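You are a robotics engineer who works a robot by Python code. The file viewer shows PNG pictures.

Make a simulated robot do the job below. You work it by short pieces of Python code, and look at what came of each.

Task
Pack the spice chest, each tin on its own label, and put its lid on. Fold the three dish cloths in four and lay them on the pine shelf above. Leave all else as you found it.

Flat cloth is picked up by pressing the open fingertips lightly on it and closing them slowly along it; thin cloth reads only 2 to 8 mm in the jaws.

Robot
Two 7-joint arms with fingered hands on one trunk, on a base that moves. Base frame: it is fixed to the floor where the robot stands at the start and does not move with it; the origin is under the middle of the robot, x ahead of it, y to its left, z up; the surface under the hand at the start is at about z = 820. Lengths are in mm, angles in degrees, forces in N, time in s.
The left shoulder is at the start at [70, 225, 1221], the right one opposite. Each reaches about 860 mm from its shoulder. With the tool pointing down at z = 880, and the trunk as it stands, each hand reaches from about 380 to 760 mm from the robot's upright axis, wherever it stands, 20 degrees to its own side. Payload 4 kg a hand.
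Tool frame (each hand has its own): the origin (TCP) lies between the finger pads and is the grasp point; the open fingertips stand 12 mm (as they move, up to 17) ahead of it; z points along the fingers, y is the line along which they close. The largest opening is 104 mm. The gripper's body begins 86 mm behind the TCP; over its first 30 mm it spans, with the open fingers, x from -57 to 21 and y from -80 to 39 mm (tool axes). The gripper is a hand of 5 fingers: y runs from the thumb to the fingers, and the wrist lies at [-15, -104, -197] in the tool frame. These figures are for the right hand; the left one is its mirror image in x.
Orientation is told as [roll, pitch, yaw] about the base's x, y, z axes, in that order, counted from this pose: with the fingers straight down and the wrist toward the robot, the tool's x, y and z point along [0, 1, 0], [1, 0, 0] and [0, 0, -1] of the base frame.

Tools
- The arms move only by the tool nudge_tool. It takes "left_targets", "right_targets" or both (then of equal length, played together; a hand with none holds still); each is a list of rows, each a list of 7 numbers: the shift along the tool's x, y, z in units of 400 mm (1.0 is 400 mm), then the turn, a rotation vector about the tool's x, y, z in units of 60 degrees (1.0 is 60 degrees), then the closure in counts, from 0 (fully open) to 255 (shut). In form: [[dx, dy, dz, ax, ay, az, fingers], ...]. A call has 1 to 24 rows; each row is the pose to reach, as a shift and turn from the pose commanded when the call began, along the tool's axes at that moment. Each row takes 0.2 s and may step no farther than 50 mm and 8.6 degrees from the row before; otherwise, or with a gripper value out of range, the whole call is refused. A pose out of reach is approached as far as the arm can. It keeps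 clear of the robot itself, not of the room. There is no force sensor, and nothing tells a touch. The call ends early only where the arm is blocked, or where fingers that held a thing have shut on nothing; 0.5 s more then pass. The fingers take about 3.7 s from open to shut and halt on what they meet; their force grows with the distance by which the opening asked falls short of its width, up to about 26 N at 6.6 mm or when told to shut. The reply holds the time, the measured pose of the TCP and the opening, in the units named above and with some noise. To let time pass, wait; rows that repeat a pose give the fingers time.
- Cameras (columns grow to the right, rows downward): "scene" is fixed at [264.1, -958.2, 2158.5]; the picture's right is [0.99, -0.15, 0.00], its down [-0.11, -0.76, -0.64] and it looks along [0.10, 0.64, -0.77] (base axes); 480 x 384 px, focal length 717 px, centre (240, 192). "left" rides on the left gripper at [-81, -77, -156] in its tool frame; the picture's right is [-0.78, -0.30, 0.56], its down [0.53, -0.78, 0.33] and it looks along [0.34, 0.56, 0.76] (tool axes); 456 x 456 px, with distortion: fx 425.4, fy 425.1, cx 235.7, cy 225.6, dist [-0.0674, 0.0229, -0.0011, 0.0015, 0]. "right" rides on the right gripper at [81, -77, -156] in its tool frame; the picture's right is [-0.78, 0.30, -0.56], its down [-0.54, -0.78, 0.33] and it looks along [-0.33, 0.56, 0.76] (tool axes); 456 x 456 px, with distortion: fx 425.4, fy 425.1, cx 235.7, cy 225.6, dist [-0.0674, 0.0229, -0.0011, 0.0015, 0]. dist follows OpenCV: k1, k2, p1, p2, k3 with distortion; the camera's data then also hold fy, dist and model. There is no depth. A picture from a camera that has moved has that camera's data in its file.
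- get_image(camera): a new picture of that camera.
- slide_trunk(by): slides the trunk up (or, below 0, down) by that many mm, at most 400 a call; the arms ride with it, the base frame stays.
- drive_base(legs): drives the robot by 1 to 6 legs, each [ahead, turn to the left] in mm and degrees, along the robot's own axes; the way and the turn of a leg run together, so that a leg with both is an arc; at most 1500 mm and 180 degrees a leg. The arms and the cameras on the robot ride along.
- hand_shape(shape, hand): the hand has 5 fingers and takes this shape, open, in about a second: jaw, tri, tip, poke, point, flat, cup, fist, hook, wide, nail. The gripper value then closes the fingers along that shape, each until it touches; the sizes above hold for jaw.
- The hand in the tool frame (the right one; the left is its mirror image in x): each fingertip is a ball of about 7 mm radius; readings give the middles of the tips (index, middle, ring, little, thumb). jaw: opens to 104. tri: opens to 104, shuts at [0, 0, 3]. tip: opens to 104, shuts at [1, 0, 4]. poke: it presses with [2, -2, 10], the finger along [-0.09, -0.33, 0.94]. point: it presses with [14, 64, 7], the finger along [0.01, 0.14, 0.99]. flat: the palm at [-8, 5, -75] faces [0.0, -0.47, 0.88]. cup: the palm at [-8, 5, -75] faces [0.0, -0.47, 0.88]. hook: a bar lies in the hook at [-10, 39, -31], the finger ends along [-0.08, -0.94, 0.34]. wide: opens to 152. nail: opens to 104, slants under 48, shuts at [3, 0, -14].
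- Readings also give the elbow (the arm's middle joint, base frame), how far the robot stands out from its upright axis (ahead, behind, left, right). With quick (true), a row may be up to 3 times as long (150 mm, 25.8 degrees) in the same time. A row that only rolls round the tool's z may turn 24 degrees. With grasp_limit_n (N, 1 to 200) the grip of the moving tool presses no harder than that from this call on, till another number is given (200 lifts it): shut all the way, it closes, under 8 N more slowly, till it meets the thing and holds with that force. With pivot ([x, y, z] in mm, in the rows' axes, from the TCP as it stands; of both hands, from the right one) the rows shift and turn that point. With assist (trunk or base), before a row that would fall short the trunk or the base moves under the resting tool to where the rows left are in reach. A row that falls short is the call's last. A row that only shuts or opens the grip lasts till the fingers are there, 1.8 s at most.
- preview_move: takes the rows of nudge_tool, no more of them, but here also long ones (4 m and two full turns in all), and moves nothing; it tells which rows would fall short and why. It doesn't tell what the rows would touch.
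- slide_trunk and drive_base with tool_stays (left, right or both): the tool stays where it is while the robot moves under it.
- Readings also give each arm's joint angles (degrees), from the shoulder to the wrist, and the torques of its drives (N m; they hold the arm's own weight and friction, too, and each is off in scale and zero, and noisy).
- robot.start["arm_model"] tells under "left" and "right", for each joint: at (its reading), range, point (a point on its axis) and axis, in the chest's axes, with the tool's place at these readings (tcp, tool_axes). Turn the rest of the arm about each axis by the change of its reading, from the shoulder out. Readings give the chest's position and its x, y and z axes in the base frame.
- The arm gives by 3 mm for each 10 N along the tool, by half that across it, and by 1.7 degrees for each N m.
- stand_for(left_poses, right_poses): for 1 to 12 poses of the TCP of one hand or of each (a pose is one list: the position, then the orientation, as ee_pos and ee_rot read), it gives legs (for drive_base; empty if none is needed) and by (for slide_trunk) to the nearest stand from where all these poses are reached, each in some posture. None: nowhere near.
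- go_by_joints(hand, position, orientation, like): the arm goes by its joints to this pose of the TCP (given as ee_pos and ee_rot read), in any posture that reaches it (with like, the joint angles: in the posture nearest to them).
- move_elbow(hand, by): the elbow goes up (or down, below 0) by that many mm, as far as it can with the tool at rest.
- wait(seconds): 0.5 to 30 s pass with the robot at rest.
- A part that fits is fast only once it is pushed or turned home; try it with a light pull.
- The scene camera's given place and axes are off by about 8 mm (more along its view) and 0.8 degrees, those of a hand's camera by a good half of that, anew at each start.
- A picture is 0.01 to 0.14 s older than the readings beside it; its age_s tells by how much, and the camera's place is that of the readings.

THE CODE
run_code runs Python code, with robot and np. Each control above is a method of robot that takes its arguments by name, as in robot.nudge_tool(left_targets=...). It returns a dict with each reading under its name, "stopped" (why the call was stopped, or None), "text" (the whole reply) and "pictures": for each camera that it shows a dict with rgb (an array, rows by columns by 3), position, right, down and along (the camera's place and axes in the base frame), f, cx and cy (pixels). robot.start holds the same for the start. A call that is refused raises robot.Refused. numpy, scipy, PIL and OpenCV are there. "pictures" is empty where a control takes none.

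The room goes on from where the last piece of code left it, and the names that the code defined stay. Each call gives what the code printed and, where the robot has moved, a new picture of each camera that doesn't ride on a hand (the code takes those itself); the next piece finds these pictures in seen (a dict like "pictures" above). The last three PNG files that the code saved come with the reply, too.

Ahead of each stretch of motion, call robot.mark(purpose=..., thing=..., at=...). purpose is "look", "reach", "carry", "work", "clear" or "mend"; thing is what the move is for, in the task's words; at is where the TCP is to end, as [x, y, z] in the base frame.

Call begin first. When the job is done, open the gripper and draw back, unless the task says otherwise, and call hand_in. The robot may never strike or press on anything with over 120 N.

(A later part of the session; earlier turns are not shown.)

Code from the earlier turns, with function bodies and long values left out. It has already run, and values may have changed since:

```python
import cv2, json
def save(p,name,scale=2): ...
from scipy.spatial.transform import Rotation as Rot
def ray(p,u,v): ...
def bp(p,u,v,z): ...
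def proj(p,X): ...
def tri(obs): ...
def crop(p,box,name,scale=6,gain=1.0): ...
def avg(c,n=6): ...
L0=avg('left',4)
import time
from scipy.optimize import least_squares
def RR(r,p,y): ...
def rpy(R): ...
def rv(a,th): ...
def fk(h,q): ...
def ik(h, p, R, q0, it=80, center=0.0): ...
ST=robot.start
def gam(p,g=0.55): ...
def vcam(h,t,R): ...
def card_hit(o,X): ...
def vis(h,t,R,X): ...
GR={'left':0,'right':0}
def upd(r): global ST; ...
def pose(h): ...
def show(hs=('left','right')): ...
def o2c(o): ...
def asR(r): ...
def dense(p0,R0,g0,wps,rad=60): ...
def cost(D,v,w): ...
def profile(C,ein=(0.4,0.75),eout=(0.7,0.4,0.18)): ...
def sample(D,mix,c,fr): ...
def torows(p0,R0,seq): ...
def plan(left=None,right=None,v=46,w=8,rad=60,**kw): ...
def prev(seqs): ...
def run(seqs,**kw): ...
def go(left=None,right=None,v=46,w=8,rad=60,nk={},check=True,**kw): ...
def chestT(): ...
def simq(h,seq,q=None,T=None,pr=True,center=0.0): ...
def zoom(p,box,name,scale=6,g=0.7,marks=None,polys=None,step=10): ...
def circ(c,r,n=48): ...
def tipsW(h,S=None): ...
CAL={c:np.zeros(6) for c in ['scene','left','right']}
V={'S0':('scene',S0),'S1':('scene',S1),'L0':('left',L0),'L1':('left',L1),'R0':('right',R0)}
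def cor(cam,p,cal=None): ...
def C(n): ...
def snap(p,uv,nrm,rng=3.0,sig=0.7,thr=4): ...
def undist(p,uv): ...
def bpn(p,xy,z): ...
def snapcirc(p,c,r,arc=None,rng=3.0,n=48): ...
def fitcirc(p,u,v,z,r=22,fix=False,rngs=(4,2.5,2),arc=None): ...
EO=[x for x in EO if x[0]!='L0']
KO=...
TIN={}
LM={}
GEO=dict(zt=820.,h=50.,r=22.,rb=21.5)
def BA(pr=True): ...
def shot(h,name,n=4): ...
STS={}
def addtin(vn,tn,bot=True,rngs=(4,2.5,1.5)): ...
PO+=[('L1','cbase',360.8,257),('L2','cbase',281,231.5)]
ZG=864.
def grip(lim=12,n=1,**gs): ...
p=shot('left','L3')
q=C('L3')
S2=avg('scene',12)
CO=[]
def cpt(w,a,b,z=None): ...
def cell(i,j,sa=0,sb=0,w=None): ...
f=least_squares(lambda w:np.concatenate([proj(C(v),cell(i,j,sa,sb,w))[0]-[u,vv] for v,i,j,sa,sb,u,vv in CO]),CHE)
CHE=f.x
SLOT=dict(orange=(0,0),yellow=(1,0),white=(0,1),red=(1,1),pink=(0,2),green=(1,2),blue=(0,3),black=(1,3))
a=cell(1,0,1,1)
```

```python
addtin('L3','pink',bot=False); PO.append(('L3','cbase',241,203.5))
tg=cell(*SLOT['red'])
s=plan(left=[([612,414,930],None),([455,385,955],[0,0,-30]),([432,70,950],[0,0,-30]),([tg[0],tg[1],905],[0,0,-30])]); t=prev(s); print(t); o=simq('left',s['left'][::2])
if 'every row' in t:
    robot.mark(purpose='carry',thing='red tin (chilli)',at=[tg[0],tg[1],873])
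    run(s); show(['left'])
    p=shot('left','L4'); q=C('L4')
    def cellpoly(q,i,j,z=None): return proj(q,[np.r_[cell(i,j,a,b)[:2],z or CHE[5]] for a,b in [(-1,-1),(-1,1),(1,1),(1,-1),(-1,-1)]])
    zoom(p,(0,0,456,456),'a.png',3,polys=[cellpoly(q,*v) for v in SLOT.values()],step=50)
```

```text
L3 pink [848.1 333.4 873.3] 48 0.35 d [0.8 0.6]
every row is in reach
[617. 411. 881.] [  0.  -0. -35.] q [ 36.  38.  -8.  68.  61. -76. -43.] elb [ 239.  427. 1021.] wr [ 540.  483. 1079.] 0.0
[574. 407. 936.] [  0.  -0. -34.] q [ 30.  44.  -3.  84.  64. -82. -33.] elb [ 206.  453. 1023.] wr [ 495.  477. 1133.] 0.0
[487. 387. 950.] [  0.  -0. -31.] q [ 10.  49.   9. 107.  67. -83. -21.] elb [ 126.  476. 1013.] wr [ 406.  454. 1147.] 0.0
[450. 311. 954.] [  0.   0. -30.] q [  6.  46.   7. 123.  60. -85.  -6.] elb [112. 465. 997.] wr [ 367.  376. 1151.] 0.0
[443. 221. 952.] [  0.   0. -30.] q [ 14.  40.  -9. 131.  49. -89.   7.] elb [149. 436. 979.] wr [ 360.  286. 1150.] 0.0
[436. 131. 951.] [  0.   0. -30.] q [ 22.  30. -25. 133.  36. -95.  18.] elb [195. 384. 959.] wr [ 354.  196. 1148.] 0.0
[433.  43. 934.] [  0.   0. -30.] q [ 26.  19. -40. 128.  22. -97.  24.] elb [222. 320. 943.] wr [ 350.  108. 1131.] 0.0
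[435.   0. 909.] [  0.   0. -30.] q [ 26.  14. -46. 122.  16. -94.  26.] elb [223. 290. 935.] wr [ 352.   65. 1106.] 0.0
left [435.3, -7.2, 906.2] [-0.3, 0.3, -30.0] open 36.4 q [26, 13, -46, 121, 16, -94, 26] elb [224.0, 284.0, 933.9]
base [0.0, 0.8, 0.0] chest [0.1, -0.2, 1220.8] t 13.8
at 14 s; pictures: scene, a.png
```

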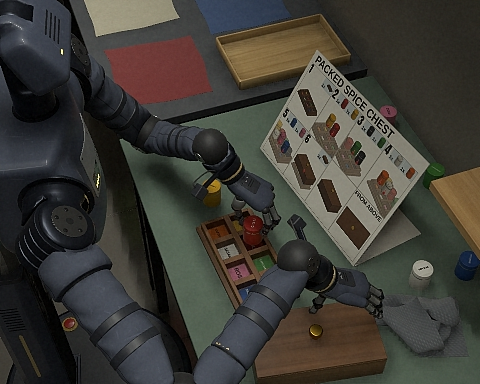

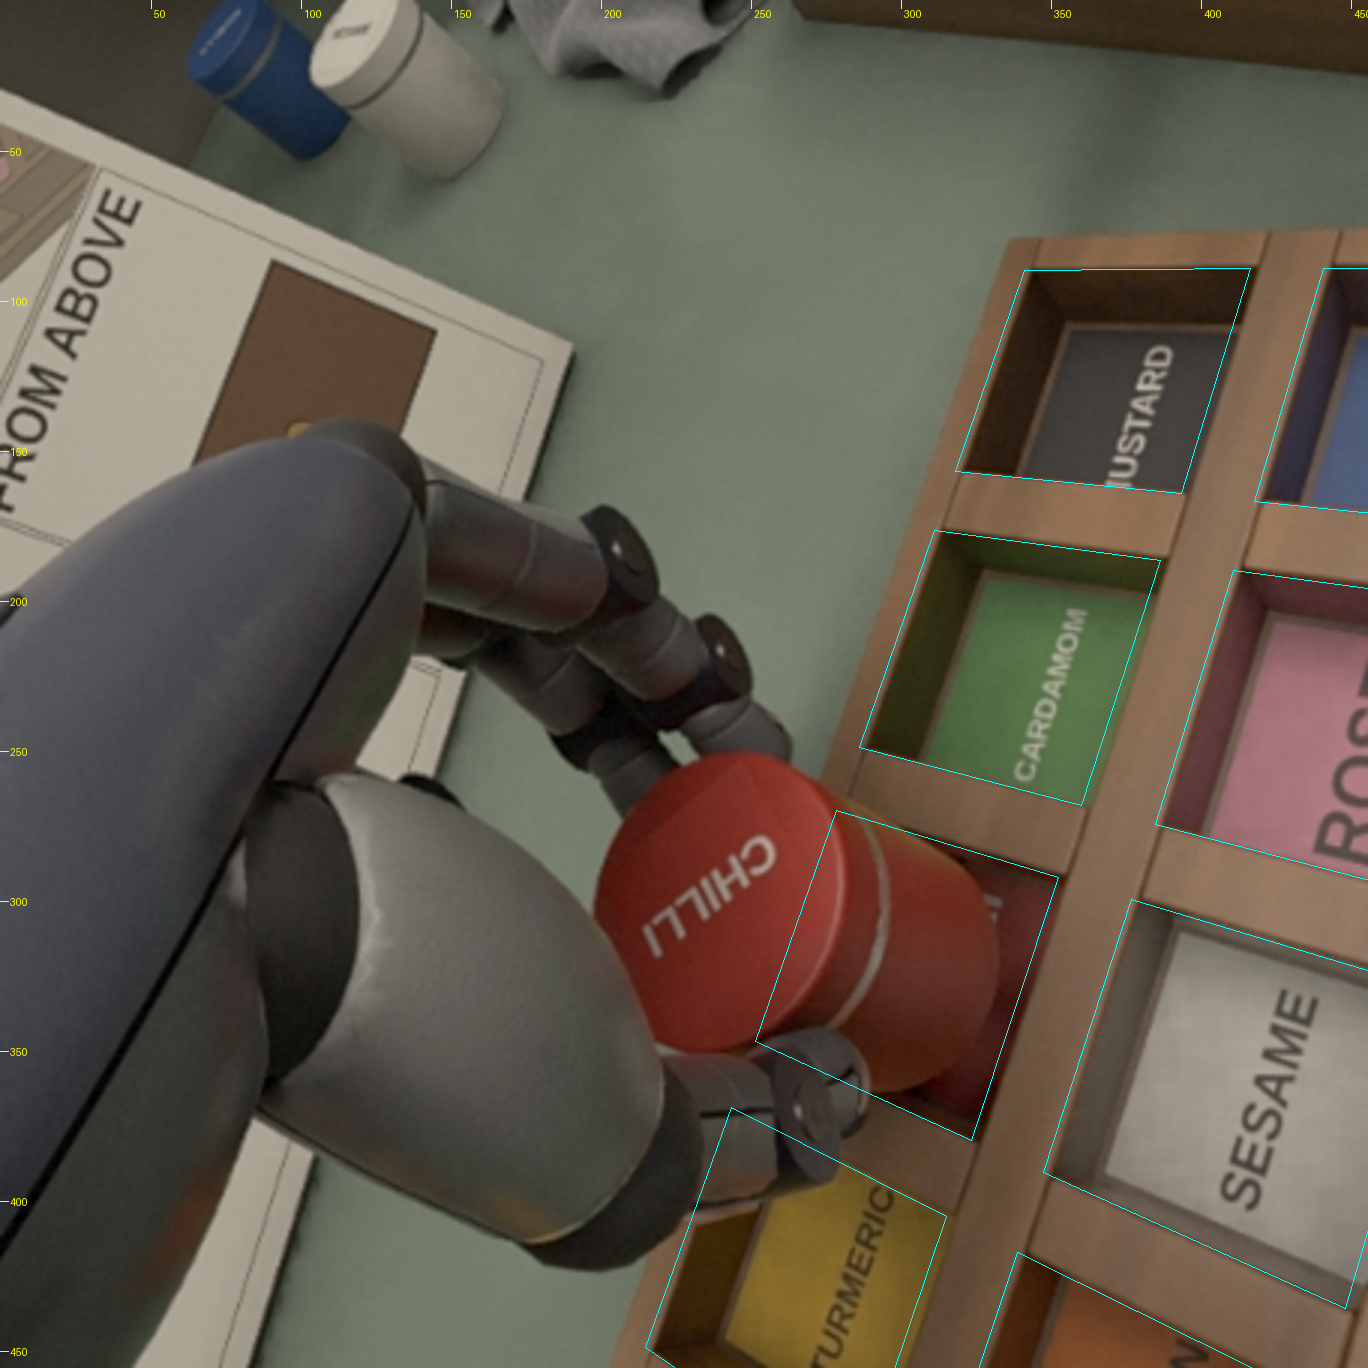

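```python
def snapline(p,A,B,n=8,rng=3.0,m=0.12):
    t=np.linspace(m,1-m,n)[:,None]; X=A+(B-A)*t; uv=proj(p,X); tg=proj(p,X+(B-A)*0.001)-uv; nr=np.stack([tg[:,1],-tg[:,0]],1); nr/=np.linalg.norm(nr,axis=1)[:,None]
    e=snap(p,uv,nr,rng); return e[~np.isnan(e[:,0])]
def chest_edges(vn,edges,rng=3.0):
    # edges: list of (i,j,axis,sign)
    p=C(vn); out=[]
    for i,j,ax,sg in edges:
        A,B=(cell(i,j,sg,-1),cell(i,j,sg,1)) if ax==0 else (cell(i,j,-1,sg),cell(i,j,1,sg))
        e=snapline(p,A,B,rng=rng)
        if len(e): out.append((vn,i,j,ax,sg,e))
    return out
def chest_res(w,CE,cams=None):
    o=[]; c,s_=np.cos(np.radians(w[2])),np.sin(np.radians(w[2])); ax_=np.array([[c,s_],[-s_,c]])
    for vn,i,j,ax,sg,e in CE:
        p=cams[vn] if cams else C(vn); X,s=bpn(p,undist(p,e),w[5]); d=(X[:,:2]-cell(i,j,0,0,w)[:2])@ax_[ax]-sg*w[4]/2; o.append(d*p['f']/s)
    return np.concatenate(o)
def alledges(cells): return [(i,j,a,s) for i,j in cells for a in (0,1) for s in (-1,1)]
CE=chest_edges('L4',alledges([(1,3),(1,2),(0,3),(0,2),(0,1)])+[(1,1,0,-1),(1,0,0,-1),(0,0,1,1)][:2])
CE2=chest_edges('S2',alledges([(0,0),(1,0),(0,1),(1,1),(0,2)]),rng=2)+chest_edges('L0',[(1,0,0,1)],rng=2.5)
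f=least_squares(lambda w:chest_res(w,CE+CE2),CHE,loss='cauchy',f_scale=0.5); print(f.x.round(2),np.median(np.abs(f.fun)))
f=least_squares(lambda w:chest_res(np.r_[w,CHE[5]],CE),CHE[:5],loss='cauchy',f_scale=0.5); print(f.x.round(2),np.median(np.abs(f.fun)))
def heldfit(vn,h,t0=(0,-1.5,-10),name=None,Rrel=None):
    p=C(vn); S=STS[vn]; tp=np.array(S[h+'_ee_pos']); Rt=RR(*S[h+'_ee_rot']); r,H=GEO['r'],GEO['h']
    w=np.r_[tp+Rt@t0,0,0]
    def fr(w):
        M=Rot.from_rotvec(np.radians([w[3],w[4],0])).as_matrix(); return w[:3],M
    a=np.linspace(0,2*np.pi,72,endpoint=False); E=np.stack([np.cos(a),np.sin(a),0*a],1); T=np.stack([-np.sin(a),np.cos(a),0*a],1)
    for rg_ in (7,4,2.5):
        c,M=fr(w); obs=[]
        dd=p['position']-c; dd[2]=0; dd/=np.linalg.norm(dd)
        for dz,sel in [(0,np.ones(72,bool)),(-H,E@dd>0.15)]:
            X=c+(r*E[sel]+[0,0,dz])@M.T; uv=proj(p,X); tg=proj(p,X+0.1*T[sel]@M.T)-uv; nr=np.stack([tg[:,1],-tg[:,0]],1); nr/=np.linalg.norm(nr,axis=1)[:,None]
            iu=np.clip(uv,0,455).astype(int); ok=HM[h][iu[:,1],iu[:,0]]==0
            e=snap(p,uv[ok],nr[ok],rg_,thr=2.5); obs.append((dz,e[~np.isnan(e[:,0])]))
        def res(w):
            c,M=fr(w); o=[]
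            for dz,e in obs:
                xy=undist(p,e); d=xy[:,:1]*p['right']+xy[:,1:]*p['down']+p['along']; cc=c+M[:,2]*dz
                s=((cc-p['position'])@M[:,2])/(d@M[:,2]); X=p['position']+d*s[:,None]; o.append((np.linalg.norm(X-cc,axis=1)-r)*p['f']/s)
            return np.r_[np.concatenate(o),w[3:]/3.0,((Rt.T@(w[:3]-tp))[2]-t0[2])/1.0]
        f=least_squares(res,w,loss='cauchy',f_scale=0.6); w=f.x
    c,M=fr(w); bot=c-H*M[:,2]
    print('top',c.round(1),'bot',bot.round(1),'tilt',w[3:].round(1),'tool top',(Rt.T@(c-tp)).round(1),'bot',(Rt.T@(bot-tp)).round(1),'n',[len(e) for _,e in obs],'med',np.median(np.abs(f.fun)).round(2))
    pl=[proj(p,c+(r*E+[0,0,dz])@M.T) for dz in (0,-H)]
    return c,bot,pl,np.vstack([e for _,e in obs])
HM={'left':np.zeros((456,456),np.uint8),'right':np.zeros((456,456),np.uint8)}
pg=np.array([(0,200),(120,138),(145,170),(125,250),(170,262),(205,305),(224,346),(262,338),(285,345),(294,368),(285,400),(200,456),(0,456)])
cv2.fillPoly(HM['left'],[pg],1); cv2.fillPoly(HM['right'],[np.c_[467-pg[:,0],pg[:,1]-4]],1)
c,bot,pl,e=heldfit('L4','left')
zoom(V['L4'][1],(180,220,400,400),'a.png',6,polys=pl+[cellpoly(C('L4'),1,1)],marks=e,step=20)
```

```text
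[413.11 -43.57  14.14  60.04  47.07 850.26] 0.28681740504665726
[412.68 -44.32  14.55  59.74  47.29] 0.2128695007633999
top [435.6  -7.3 912.1] bot [434.1  -6.4 858.4] tilt [1.  1.6] tool top [-0.   0.3 -5.9] bot [ 0.3 -1.2 47.8] n [45, 29] med 0.16
at 14 s; pictures: a.png
```

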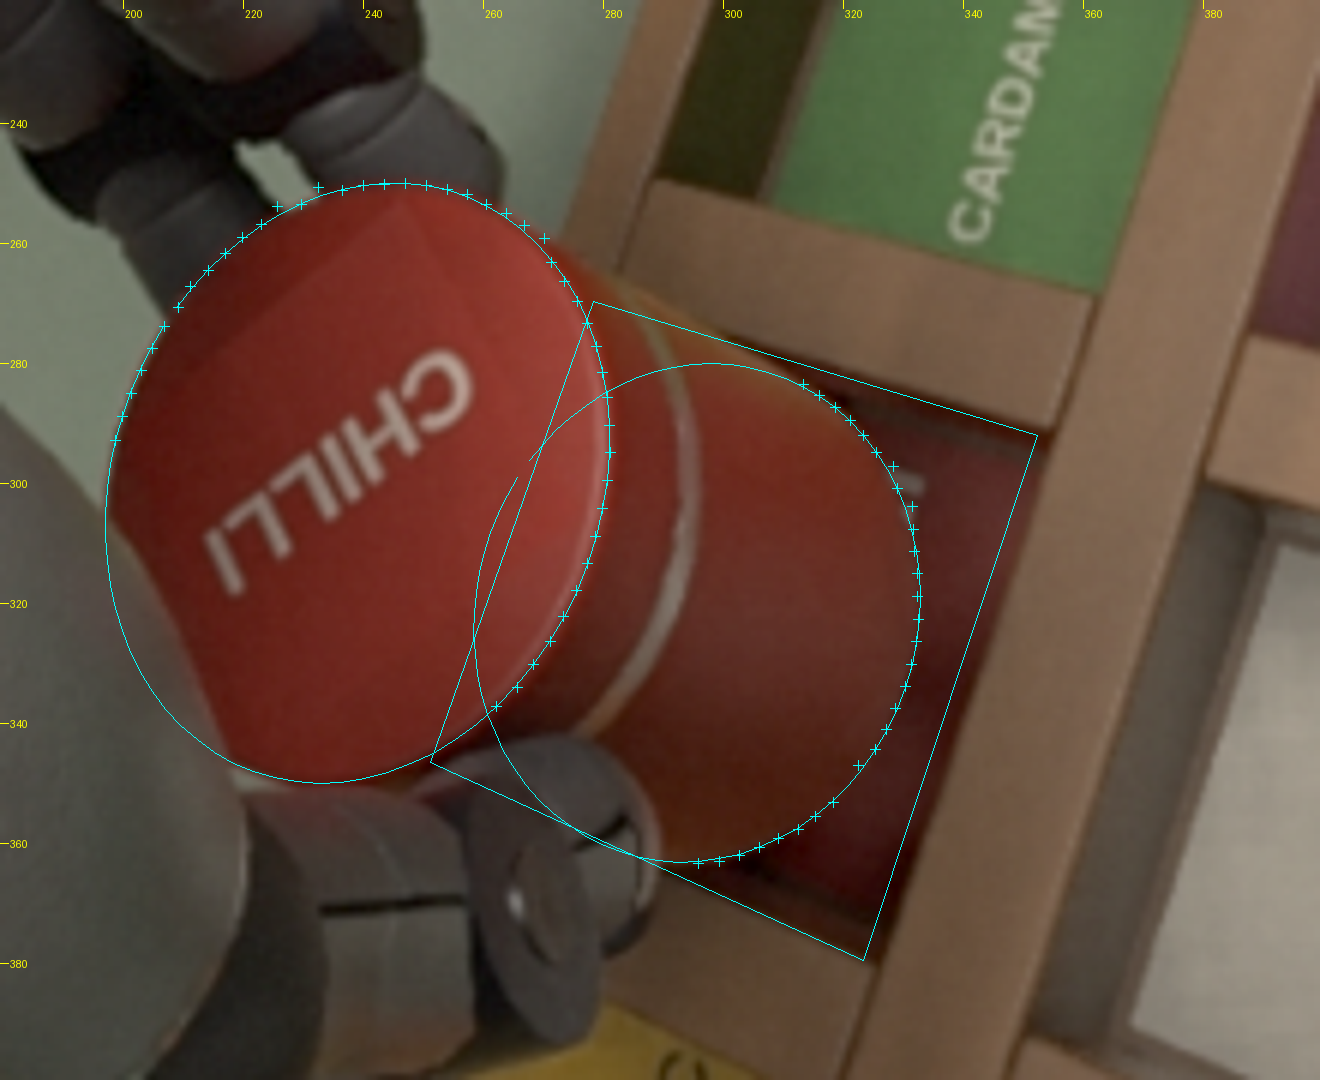

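```python
CEall=CE+CE2
def BA(pr=True):
    global CHE
    tn=sorted({x[1] for x in EO}); ln=sorted({x[1] for x in PO}); vs=sorted({x[0] for x in EO+PO+KO+CEall}); hv=[v for v in vs if V[v][0]!='scene']
    for t in tn:
        if t not in TIN:
            x=[x for x in EO if x[1]==t and x[2]=='top'][0]; p=C(x[0]); TIN[t]=bpn(p,undist(p,x[3]),874)[0].mean(0)[:2]
    for l in ln:
        if l not in LM: LM[l]=tri([(C(x[0]),x[2],x[3]) for x in PO if x[1]==l])[0]
    UE=[undist(V[x[0]][1],x[3]) for x in EO]; UC=[undist(V[x[0]][1],x[5]) for x in CEall]
    x0=np.r_[CAL['scene'],CAL['left'],CAL['right'],[GEO[k] for k in ['zt','h','r','rb']],CHE,GEO.get('fl',9.5),np.ravel([TIN[t] for t in tn]),np.ravel([LM[l] for l in ln]),np.zeros(6*len(hv))]
    def un(x):
        cal=dict(scene=x[:6],left=x[6:12],right=x[12:18]); i=29; T=dict(zip(tn,x[i:i+2*len(tn)].reshape(-1,2))); i+=2*len(tn); L=dict(zip(ln,x[i:i+3*len(ln)].reshape(-1,3))); i+=3*len(ln)
        return cal,x[18:22],T,L,dict(zip(hv,x[i:].reshape(-1,6)))
    def f(x,det=False):
        cal,(zt,h,r,rb),T,L,D=un(x); cs={v:cor(V[v][0],V[v][1],{V[v][0]:cal[V[v][0]]+D.get(v,0)}) for v in vs}; o=[]; w=x[22:28]
        for e,xy in zip(EO,UE):
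            p=cs[e[0]]; X,s=bpn(p,xy,zt+(x[28] if e[1].endswith('_in') else 0)+(h if e[2]=='top' else 0)); o.append((np.linalg.norm(X[:,:2]-T[e[1]],axis=1)-(r if e[2]=='top' else rb))*p['f']/s/(1.0 if e[2]=='top' else 2.5))
        for v,l,u,w_ in PO: o.append((proj(cs[v],L[l])[0]-[u,w_])/0.7)
        for v,X,u,w_,sg in KO: o.append((proj(cs[v],X)[0]-[u,w_])/sg)
        if det: return o
        c,s_=np.cos(np.radians(w[2])),np.sin(np.radians(w[2])); ax_=np.array([[c,s_],[-s_,c]])
        for (vn,i,j,ax,sg,e),xy in zip(CEall,UC):
            p=cs[vn]; X,s=bpn(p,xy,w[5]); o.append(np.clip(((X[:,:2]-cell(i,j,0,0,w)[:2])@ax_[ax]-sg*w[4]/2)*p['f']/s,-3,3))
        o+=[cal['scene']/[6,6,10,.6,.6,.6],cal['left']/[3,3,4,.4,.4,.4],cal['right']/[3,3,4,.4,.4,.4],[(zt-820)/5,(rb-r+0.5)/0.5,(x[28]-9.5)/3]]+[D[v]/[.5,.5,.5,.08,.08,.08] for v in hv]
        return np.concatenate(o)
    s=least_squares(f,x0,loss='soft_l1',f_scale=1.0,max_nfev=15); cal,g,T,L,D=un(s.x)
    CAL.update(cal);TIN.update(T);LM.update(L);GEO.update(zip(['zt','h','r','rb'],g)); CHE=s.x[22:28]; GEO['fl']=s.x[28]
    if pr:
        sd=np.sqrt(np.diag(np.linalg.inv(s.jac.T@s.jac)))
        for i,k in enumerate(cal): print(k,cal[k].round(2),'+-',sd[6*i:6*i+6].round(2))
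        print({k:round(float(v),1) for k,v in GEO.items()},sd[18:22].round(1)); print('chest',CHE.round(1),sd[22:28].round(1)); print({k:v.round(1).tolist() for k,v in T.items()})
        o=f(s.x,True); print('bad',[(tuple(a[:2]) if isinstance(a[1],str) else a[0],round(float(np.sqrt(np.mean(b**2))),1)) for a,b in zip(EO+PO+KO,o) if np.sqrt(np.mean(b**2))>1.2])
PO=[x for x in PO if x[1]!='c5']
addtin('L4','white'); PO+=[('S1','c1',358.5,249.1),('L4','c1',145.3,109.5)]; LM.pop('c1',None)
t0=time.time(); BA(); print(time.time()-t0)
def localcell(vn,ij,CEv):
    f=least_squares(lambda w:chest_res(np.r_[w,CHE[3:]],CEv),CHE[:3],loss='cauchy',f_scale=0.5); return cell(*ij,0,0,np.r_[f.x,CHE[3:]])
c,bot,pl,e=heldfit('L4','left',t0=(0,0,-6)); print(cell(1,1),localcell('L4',(1,1),CE))
```

```text
L4 white [ 776.2 -153.1  873.3] 32 0.17 d [-6.5  0.9]
scene [-0.84 -0.91 -0.12  0.22  0.05  0.2 ] +- [3.86 4.05 3.44 0.14 0.13 0.09]
left [-2.19 -0.59  2.12 -0.44 -0.28 -0.02] +- [0.82 1.02 1.22 0.15 0.12 0.13]
right [ 6.66  2.22  0.13 -0.36  0.04 -0.05] +- [1.76 1.79 2.18 0.36 0.32 0.3 ]
{'zt': 819.3, 'h': 53.7, 'r': 21.9, 'rb': 21.9, 'fl': 9.5} [1.4 0.6 0.1 0.3]
chest [413.7 -43.7  14.5  59.8  47.3 851.3] [0.8 0.8 0.1 0.3 0.2 1.3]
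{'black': [294.8, 349.5], 'blue': [891.8, -145.4], 'green': [903.9, 118.4], 'orange': [391.2, 248.0], 'pink': [847.8, 333.1], 'red': [619.9, 410.2], 'white': [782.7, -153.9], 'yellow': [361.0, 149.6]}
bad [('S0', 1.3)]
4.913286447525024
top [436.1  -7.  911.9] bot [434.5  -6.1 858.3] tilt [1.  1.7] tool top [ 0.5  0.5 -5.7] bot [ 0.8 -1.  47.9] n [45, 29] med 0.16
[435.19910284  -7.26800066 851.33053063] [434.01892195  -7.05510253 851.33053063]
at 14 s; pictures: none, as the robot has not moved
```

```python
ZF=829.0
def lower(h,top,bot,tgt,press=0.7,fix=0.8):
    tp,Rt=pose(h); ax=(top-bot)/np.linalg.norm(top-bot); w=np.cross(ax,[0,0,1])*fix; M=Rot.from_rotvec(w).as_matrix()
    off=M@(tp-bot); Rn=M@Rt
    z1=max(CHE[5]+3,min(bot[2]-2,CHE[5]+6)); seq=[]
    if bot[2]-z1>6 or np.linalg.norm(bot[:2]-tgt[:2])>3:
        seq.append(((tp+np.r_[tgt[:2],z1]+off)/2+np.r_[(tgt[:2]-bot[:2])*0.3,0],Rn,GR[h]))
    for z in [z1,z1-4,z1-12,ZF+5,ZF+1,ZF-press]: seq.append((np.r_[tgt[:2],z]+off,Rn,GR[h]))
    return run({h:seq})
robot.mark(purpose='carry',thing='red tin (chilli)',at=[435,-8,876])
lower('left',c,bot,np.array([434.4,-7.1])); show(['left'])
p=shot('left','L5'); c,bot,pl,e=heldfit('L5','left',t0=(0,0,-6))
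zoom(p,(150,150,456,456),'a.png',4,polys=pl+[cellpoly(C('L5'),1,1)],step=20)
```

```text
left [434.1, -7.2, 876.9] [-0.2, -1.2, -30.0] open 36.4 q [22, 15, -48, 120, 12, -87, 26] elb [204.0, 295.0, 927.0]
base [0.0, 0.8, 0.0] chest [-0.1, -0.2, 1220.8] t 15.4
top [435.   -7.1 883.2] bot [433.9  -7.4 829.6] tilt [-0.3  1.2] tool top [ 0.5  0.9 -6.3] bot [-0.1 -1.1 47.3] n [45, 10] med 0.16
at 15 s; pictures: scene, a.png
```

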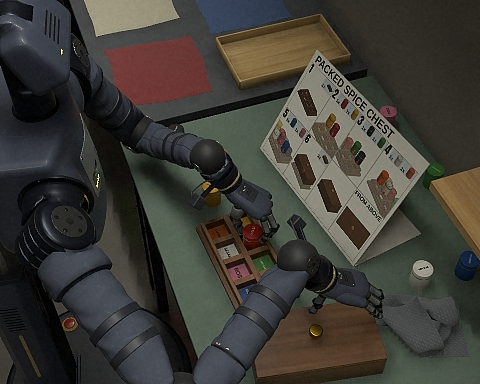

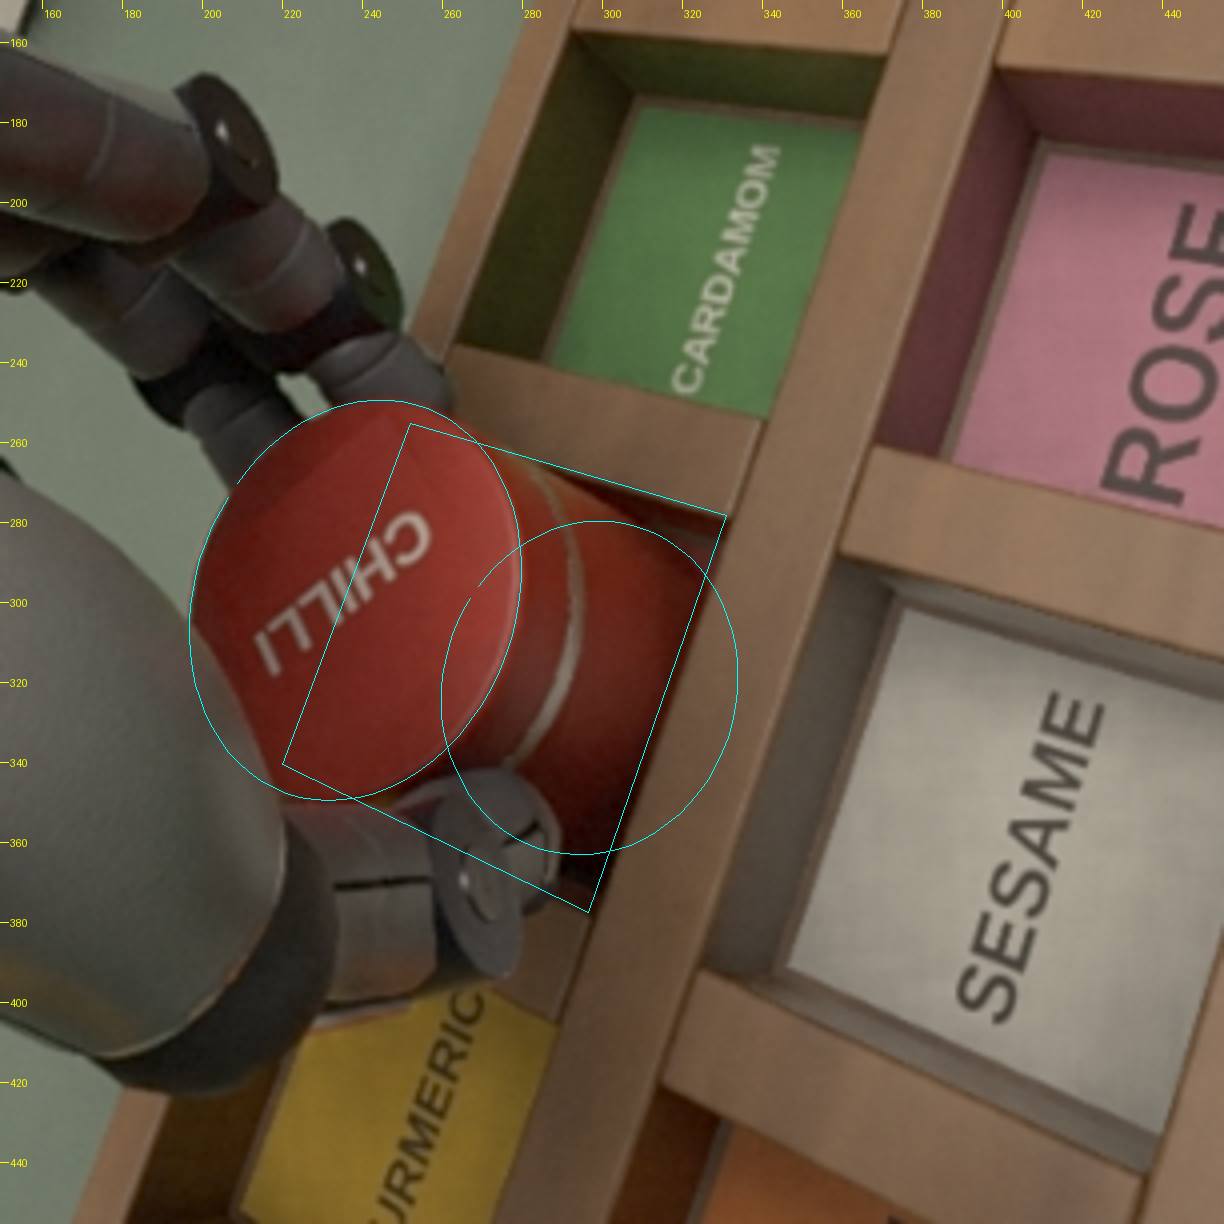

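```python
robot.mark(purpose='clear',thing='red tin (chilli)',at=[434,-7,957])
grip(12,left=o2c(54)); print(ST['left_opening'],ST['left_fingertips'])
p=shot('left','L6'); TIN['red_in']=cell(1,1)[:2]
q=C('L6'); c,r_,e,m=fitcirc(q,*proj(q,[*TIN['red_in'],883])[0],883,r=21.9); print(c,r_,m)
q=C('S2')
for u,v in [(88,95),(101,172),(106.5,205),(104,228),(97,243),(15,252),(35,272),(75,384),(50,300)]:
    print((u,v),[ (lambda o,d:(o+d*(y-o[1])/d[1]).round().tolist())(*ray(q,u,v)) for y in (-100,0,100)])
S3=avg('scene',4); zoom(S3,(0,90,200,384),'a.png',4,g=0.5,step=20)
```

```text
54.0 [[-7.8, 33.5, 4.2], [7.5, 34.2, 4.9], [24.5, -7.5, -56.9], [37.6, -8.1, -63.0], [0.1, -34.4, 2.3]]
[435.02697181  -7.16723762 883.        ] 21.59612820309577 0.28705944048888027
(88, 95) [[155.0, -100.0, 1410.0], [143.0, 0.0, 1322.0], [130.0, 100.0, 1235.0]]
(101, 172) [[149.0, -100.0, 1232.0], [136.0, 0.0, 1124.0], [122.0, 100.0, 1016.0]]
(106.5, 205) [[146.0, -100.0, 1142.0], [132.0, -0.0, 1023.0], [118.0, 100.0, 905.0]]
(104, 228) [[131.0, -100.0, 1076.0], [116.0, -0.0, 949.0], [101.0, 100.0, 823.0]]
(97, 243) [[112.0, -100.0, 1032.0], [94.0, 0.0, 900.0], [76.0, 100.0, 768.0]]
(15, 252) [[-44.0, -100.0, 1035.0], [-80.0, 0.0, 904.0], [-116.0, 100.0, 773.0]]
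(35, 272) [[-22.0, -100.0, 961.0], [-56.0, 0.0, 822.0], [-89.0, 100.0, 682.0]]
(75, 384) [[-32.0, -100.0, 456.0], [-66.0, 0.0, 258.0], [-101.0, 100.0, 59.0]]
(50, 300) [[-14.0, -100.0, 854.0], [-47.0, 0.0, 702.0], [-79.0, 100.0, 549.0]]
at 17 s; pictures: scene, a.png
```

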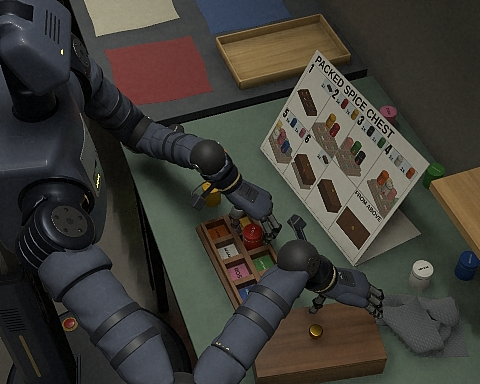

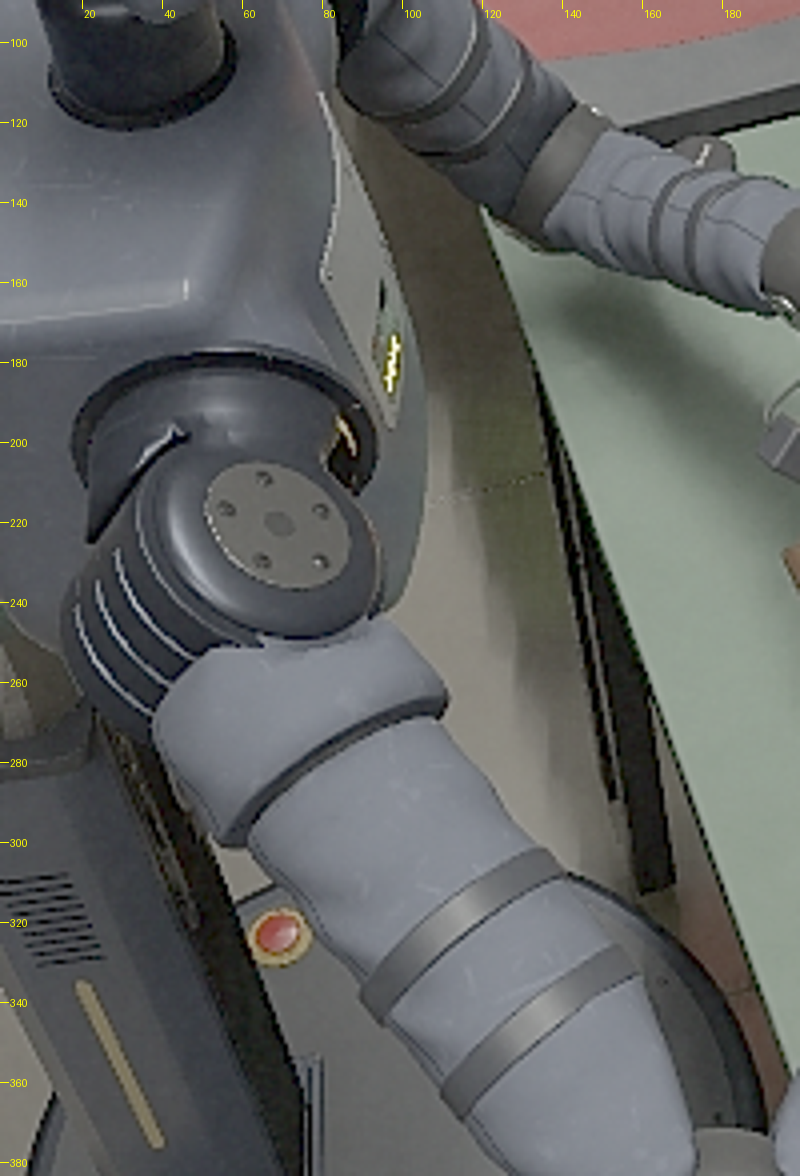

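```python
upd(robot.slide_trunk(by=80)); show()
tg=TIN['yellow']
s=plan(left=[([tg[0]+5,tg[1]-10,945],[0,0,-30],o2c(66)),([*tg,900],[0,0,-30],o2c(66))]); t=prev(s); print(t); o=simq('left',s['left'])
if 'every row' in t:
    robot.mark(purpose='reach',thing='yellow tin (turmeric)',at=[*tg,862])
    run(s); show(['left'])
    p=shot('left','L7'); q=C('L7')
    zoom(p,(0,0,456,456),'a.png',2,polys=[proj(q,circ([*TIN['yellow'],873],22))]+[cellpoly(q,*v) for v in SLOT.values()],step=50)
    c=addtin('L7','yellow')
```

```text
left [434.2, -7.7, 954.7] [-0.2, -1.2, -30.0] open 54.0 q [22, 15, -48, 120, 12, -87, 26] elb [204.0, 295.0, 1007.0]
right [571.1, -262.9, 1031.7] [0.0, 0.1, 0.0] open 103.6 q [55, 56, -58, 109, -135, 72, -131] elb [240.0, -488.0, 1194.0]
base [0.0, 0.8, 0.0] chest [0.4, -0.2, 1300.7] t 18.4
every row is in reach
[427.   9. 954.] [ -0.  -1. -30.] q [ 21.  18. -47. 122.  13. -86.  26.] elb [ 195.  311. 1007.] wr [ 341.   76. 1149.] 0.0
[412.  40. 952.] [ -0.  -1. -30.] q [ 17.  23. -44. 127.  16. -85.  25.] elb [ 176.  341. 1010.] wr [ 327.  107. 1147.] 0.0
[393.  82. 949.] [ -0.  -0. -30.] q [ 13.  31. -41. 133.  19. -83.  25.] elb [ 148.  383. 1021.] wr [ 309.  148. 1145.] 0.0
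[374. 123. 946.] [ -0.  -0. -30.] q [  7.  39. -36. 137.  23. -78.  25.] elb [ 116.  426. 1042.] wr [ 290.  189. 1143.] 0.0
[364. 144. 926.] [ -0.  -0. -30.] q [  1.  44. -34. 136.  23. -71.  24.] elb [  92.  446. 1056.] wr [ 281.  209. 1123.] 0.0
[362. 148. 908.] [  0.   0. -30.] q [ -1.  45. -34. 134.  21. -68.  24.] elb [  82.  449. 1058.] wr [ 279.  213. 1105.] 0.0
[361. 150. 900.] [  0.   0. -30.] q [ -2.  45. -34. 133.  21. -66.  23.] elb [  78.  449. 1058.] wr [ 278.  215. 1097.] 0.0
left [361.0, 150.8, 900.6] [0.3, 0.0, -30.0] open 66.4 q [-2, 45, -34, 133, 21, -66, 23] elb [77.0, 449.0, 1058.0]
base [0.0, 0.8, 0.0] chest [-0.1, 0.3, 1300.7] t 20.1
L7 yellow [361.1 147.9 872.9] 48 0.2 d [ 0.  -1.8]
at 20 s; pictures: scene, a.png
```

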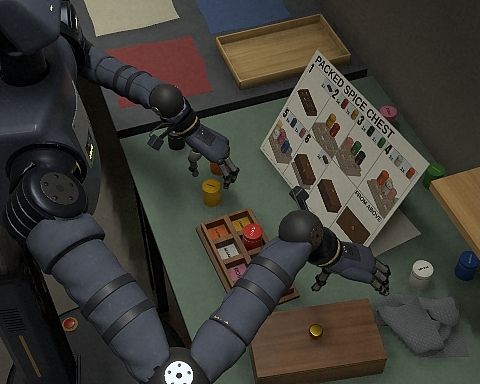

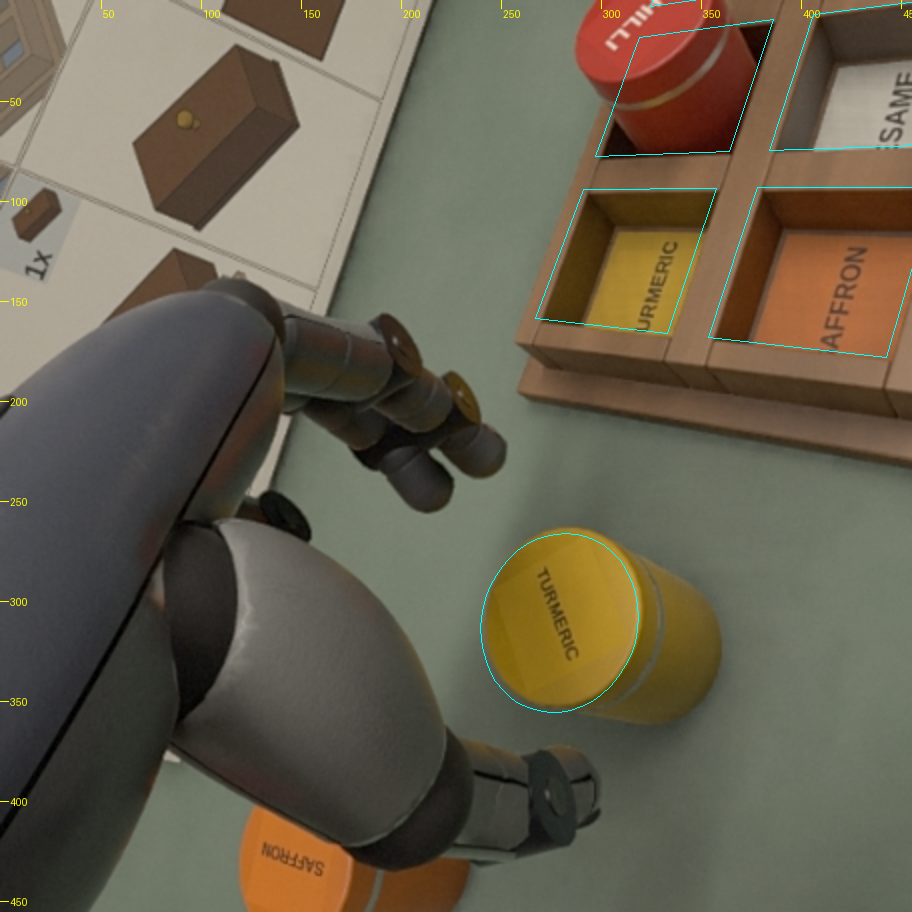

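```python
ZG=861.
def pick(h,xy,rot,z=ZG,o=60,lim=14):
    go(**{h:[([xy[0],xy[1],z],rot,o2c(o))]},v=25); grip(lim,**{h:255}); print(h,'gripped',ST[h+'_opening'],ST[h+'_ee_pos'])
def hovercheck(h,name,col,edges,t0=(0,0,-9),box=(120,60,456,456)):
    p=shot(h,name); top,bot,pl,e=heldfit(name,h,t0=t0)
    CEv=chest_edges(name,edges,rng=3.5); lc=localcell(name,SLOT[col],CEv)
    print('cell model',cell(*SLOT[col]).round(1),'local',lc.round(1),'foot off',(bot-lc)[:2].round(1))
    if h=='right': box=(456-box[2],box[1],456-box[0],box[3])
    zoom(p,box,'a.png',3,polys=pl+[cellpoly(C(name),*SLOT[col])],marks=np.vstack([x[5] for x in CEv]),step=50)
    return top,bot,lc,CEv
pick('left',c[:2],[0,0,-30])
tg=cell(*SLOT['yellow'])
robot.mark(purpose='carry',thing='yellow tin (turmeric)',at=[tg[0],tg[1],873])
go(left=[([365,142,918],None),([tg[0]-3,tg[1]+5,918],None),([tg[0],tg[1],903],[0,0,-30])],rad=25,v=40); show(['left'])
top,bot,lc,CEv=hovercheck('left','L8','yellow',alledges([(0,0),(0,1),(0,2)])+[(1,0,0,-1),(1,2,0,-1),(1,1,0,-1)])
```

```text
left gripped 37.2 [361.3, 147.0, 861.5]
left [419.7, 50.2, 902.7] [0.2, 0.4, -30.0] open 35.8 q [13, 24, -44, 121, 14, -77, 22] elb [155.0, 347.0, 1005.0]
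base [0.0, 0.8, 0.0] chest [0.3, -0.2, 1300.6] t 25.0
top [420.3  50.4 914.8] bot [419.7  50.9 861.2] tilt [0.6 0.7] tool top [  0.5   0.3 -12.1] bot [ 0.5 -0.1 41.5] n [43, 29] med 0.17
cell model [420.2  50.7 851.3] local [418.6  50.9 851.3] foot off [1.1 0.1]
at 25 s; pictures: scene, a.png
```

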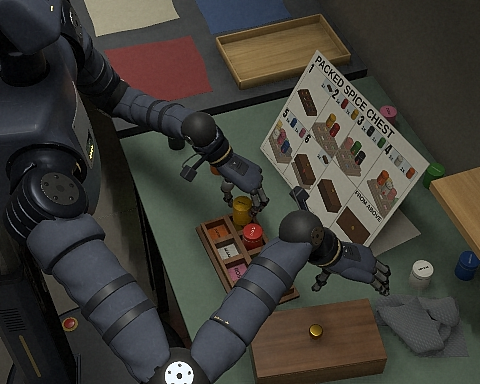

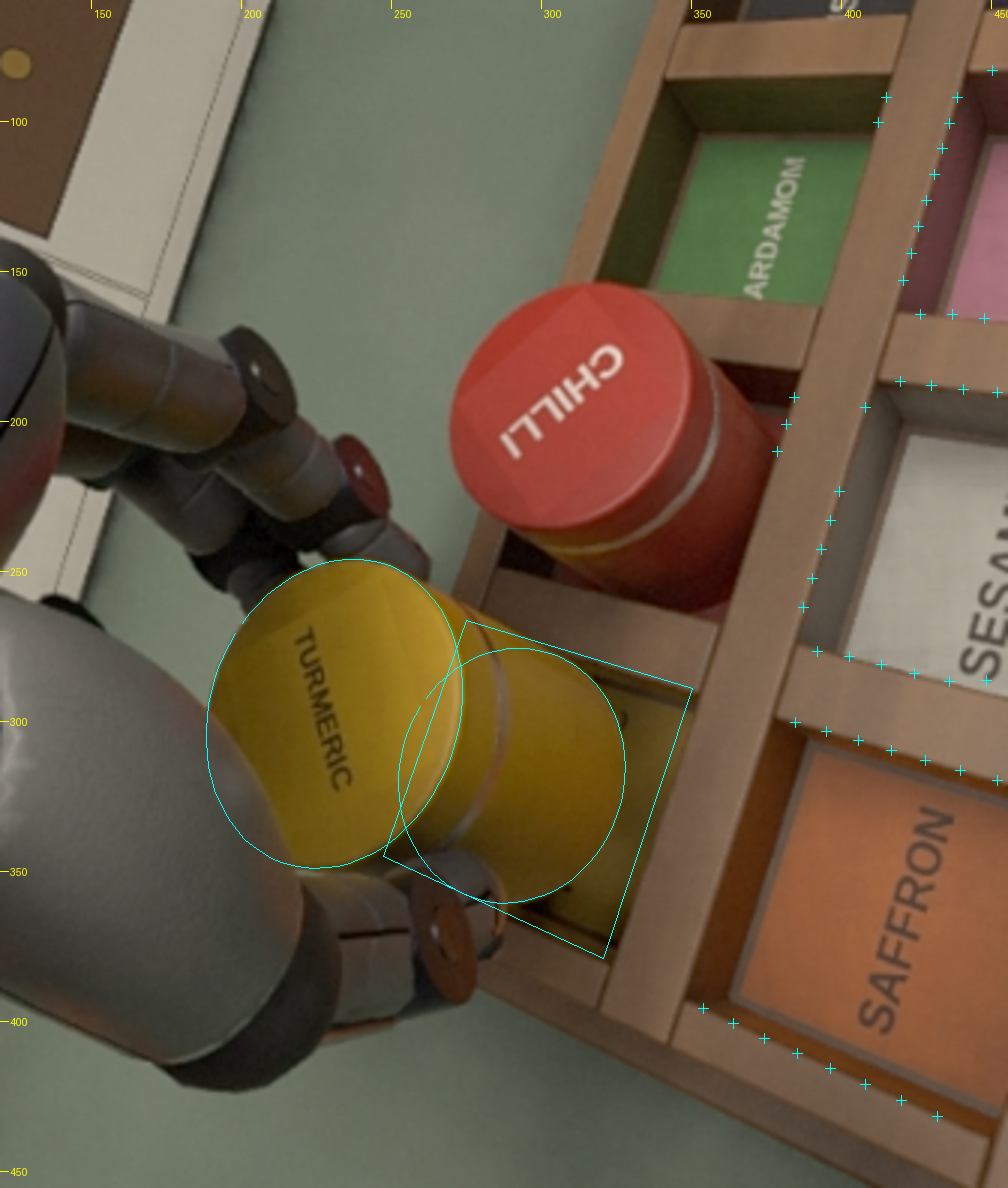

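```python
CEall+=CEv
def setdown(h,top,bot,tgt,name,o=53):
    r=lower(h,top,bot,np.array(tgt)); p=shot(h,name,2); t0=RR(*ST[h+'_ee_rot']).T@(top-OLDP); 
    tp,bt,pl,e=heldfit(name,h,t0=tuple(t0))
    if r['stopped'] or tp[2]>886: raise RuntimeError('tin not down')
    robot.mark(purpose='clear',thing='tin',at=list(pose(h)[0]+[0,0,50]))
    grip(14,**{h:o2c(o)})
OLDP=pose('left')[0]
setdown('left',top,bot,[419.1,50.8],'L9')
tg=TIN['black']; p0=pose('left')[0]
s=plan(left=[(p0+[0,0,55],None,None,20),([tg[0]+10,tg[1]-25,935],[0,0,-10],o2c(66)),([*tg,900],[0,0,-10],o2c(66))]); t=prev(s); print(t); o=simq('left',s['left'][::2])
if 'every row' in t:
    robot.mark(purpose='reach',thing='black tin (mustard)',at=[*tg,ZG])
    run(s); show(['left'])
    p=shot('left','L10'); q=C('L10')
    zoom(p,(0,0,456,456),'a.png',2,polys=[proj(q,circ([*TIN['black'],873],22))],step=50)
    c=addtin('L10','black',rngs=(7,3,1.5))
```

```text
top [419.8  51.  883.8] bot [419.5  50.7 830.1] tilt [-0.2  0.3] tool top [  0.6   0.2 -12.7] bot [ 0.2 -0.7 41. ] n [42, 14] med 0.14
every row is in reach
[419.  51. 888.] [  0.  -1. -30.] q [ 11.  25. -44. 119.  13. -73.  22.] elb [ 145.  350. 1004.] wr [ 334.  117. 1084.] 0.0
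[399.  97. 927.] [  0.  -1. -27.] q [  9.  32. -38. 130.  16. -79.  25.] elb [ 128.  387. 1018.] wr [ 311.  158. 1123.] 0.0
[364. 182. 930.] [  0.  -0. -20.] q [ -5.  47. -27. 138.  20. -71.  31.] elb [  66.  459. 1067.] wr [ 270.  233. 1126.] 0.0
[329. 266. 933.] [  0.  -0. -14.] q [-32.  65.  -5. 142.  23. -55.  42.] elb [  12.  523. 1170.] wr [ 231.  307. 1130.] 0.0
[301. 334. 921.] [ -0.  -0. -10.] q [-65.  65.  24. 138.  25. -40.  41.] elb [ -42.  528. 1228.] wr [ 201.  367. 1118.] 0.0
[295. 350. 900.] [  0.   0. -10.] q [-66.  64.  22. 134.  24. -35.  39.] elb [ -49.  524. 1227.] wr [ 195.  382. 1097.] 0.0
left [295.1, 349.5, 900.4] [0.0, -0.1, -10.4] open 66.1 q [-57, 52, 21, 134, 34, -42, 20] elb [-85.0, 491.0, 1179.0]
base [0.0, 0.8, 0.0] chest [-0.2, 0.0, 1300.6] t 30.7
L10 black [295.5 348.7 872.9] 39 0.37 d [ 0.7 -0.9]
at 31 s; pictures: scene, a.png
```

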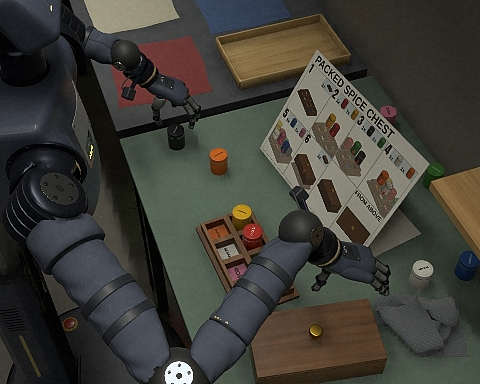

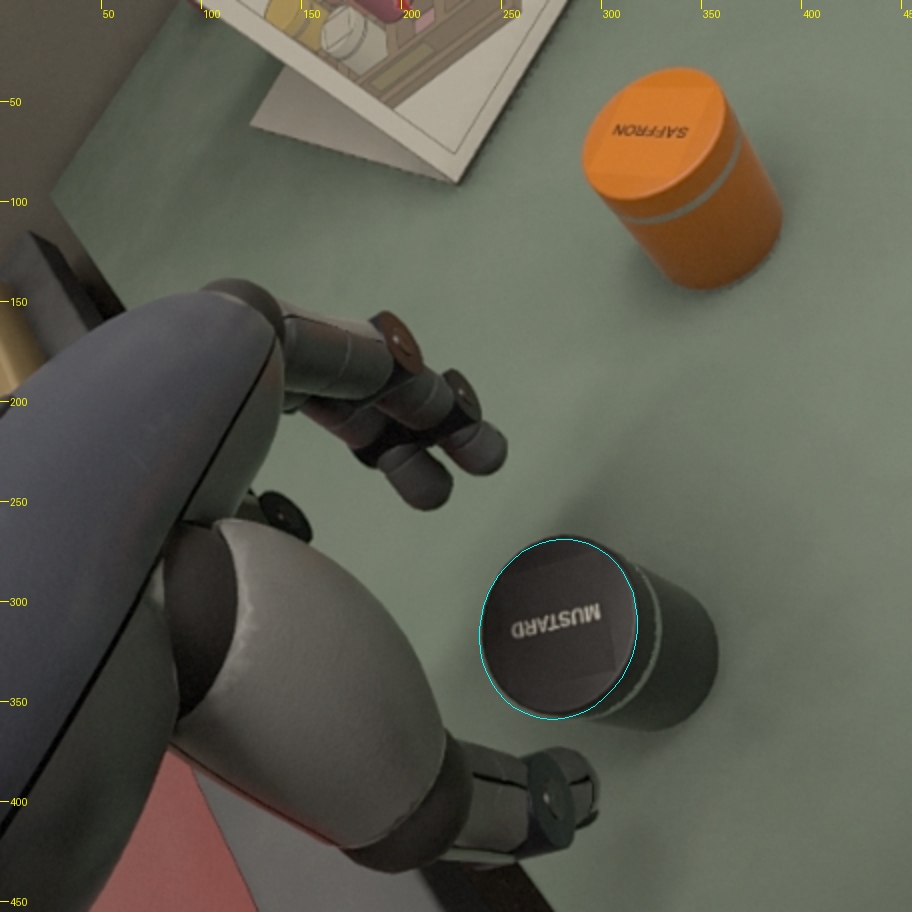

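```python
cB=c.copy()
S4=avg('scene',8); V['S4']=('scene',S4); q=C('S4'); R1=shot('right','R1')
print('cardBL',bp(q,259.3,148.5,821).round(),bp(C('L10'),228,90.5,821).round(),'BR',bp(q,354.3,265.5,821).round(),bp(C('L4'),191,116,821).round())
print('base back',bp(q,420.3,232.8,821).round(),LM['cbase'].round(),'TL',LM['cTL'].round(),'TR',bp(q,429.3,163.3,LM['cTL'][2]).round())
print('table NL',bp(q,120,139,819.5).round(),'near',bp(q,175,298,819.5).round(),bp(q,196,360,819.5).round(),'FL',bp(q,372.3,75.6,819.5).round(),bp(C('L10'),24,96,819.5).round(),'back',bp(q,432,162,819.5).round(),bp(C('L1'),263,131,819.5).round(),bp(C('L1'),204,301,819.5).round(),bp(C('R0'),430,131,819.5).round(),bp(C('R0'),262,0,819.5).round())
print('leg foot',bp(q,160,313,0).round(),bp(q,169,311,0).round(),'leg2',bp(q,153,289,0).round())
zoom(R1,(0,0,456,456),'a.png',2,g=0.55,step=50); zoom(S4,(100,120,220,384),'b.png',4,g=0.45,step=20)
```

```text
cardBL [504. 300. 821.] [507. 300. 821.] BR [654. -91. 821.] [648. -93. 821.]
base back [830. -25. 821.] [684. 367. 821.] TL [ 646.  352. 1083.] TR [ 792.  -40. 1083.]
table NL [150. 391. 820.] near [ 247. -114.  820.] [ 276. -268.  820.] FL [869. 534. 820.] [860. 534. 820.] back [929. 188. 820.] [934. 230. 820.] [872. 506. 820.] [1074. -574.  820.] [1014. -239.  820.]
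leg foot [181. 350.   0.] [212. 353.   0.] leg2 [164. 451.   0.]
at 31 s; pictures: a.png, b.png
```

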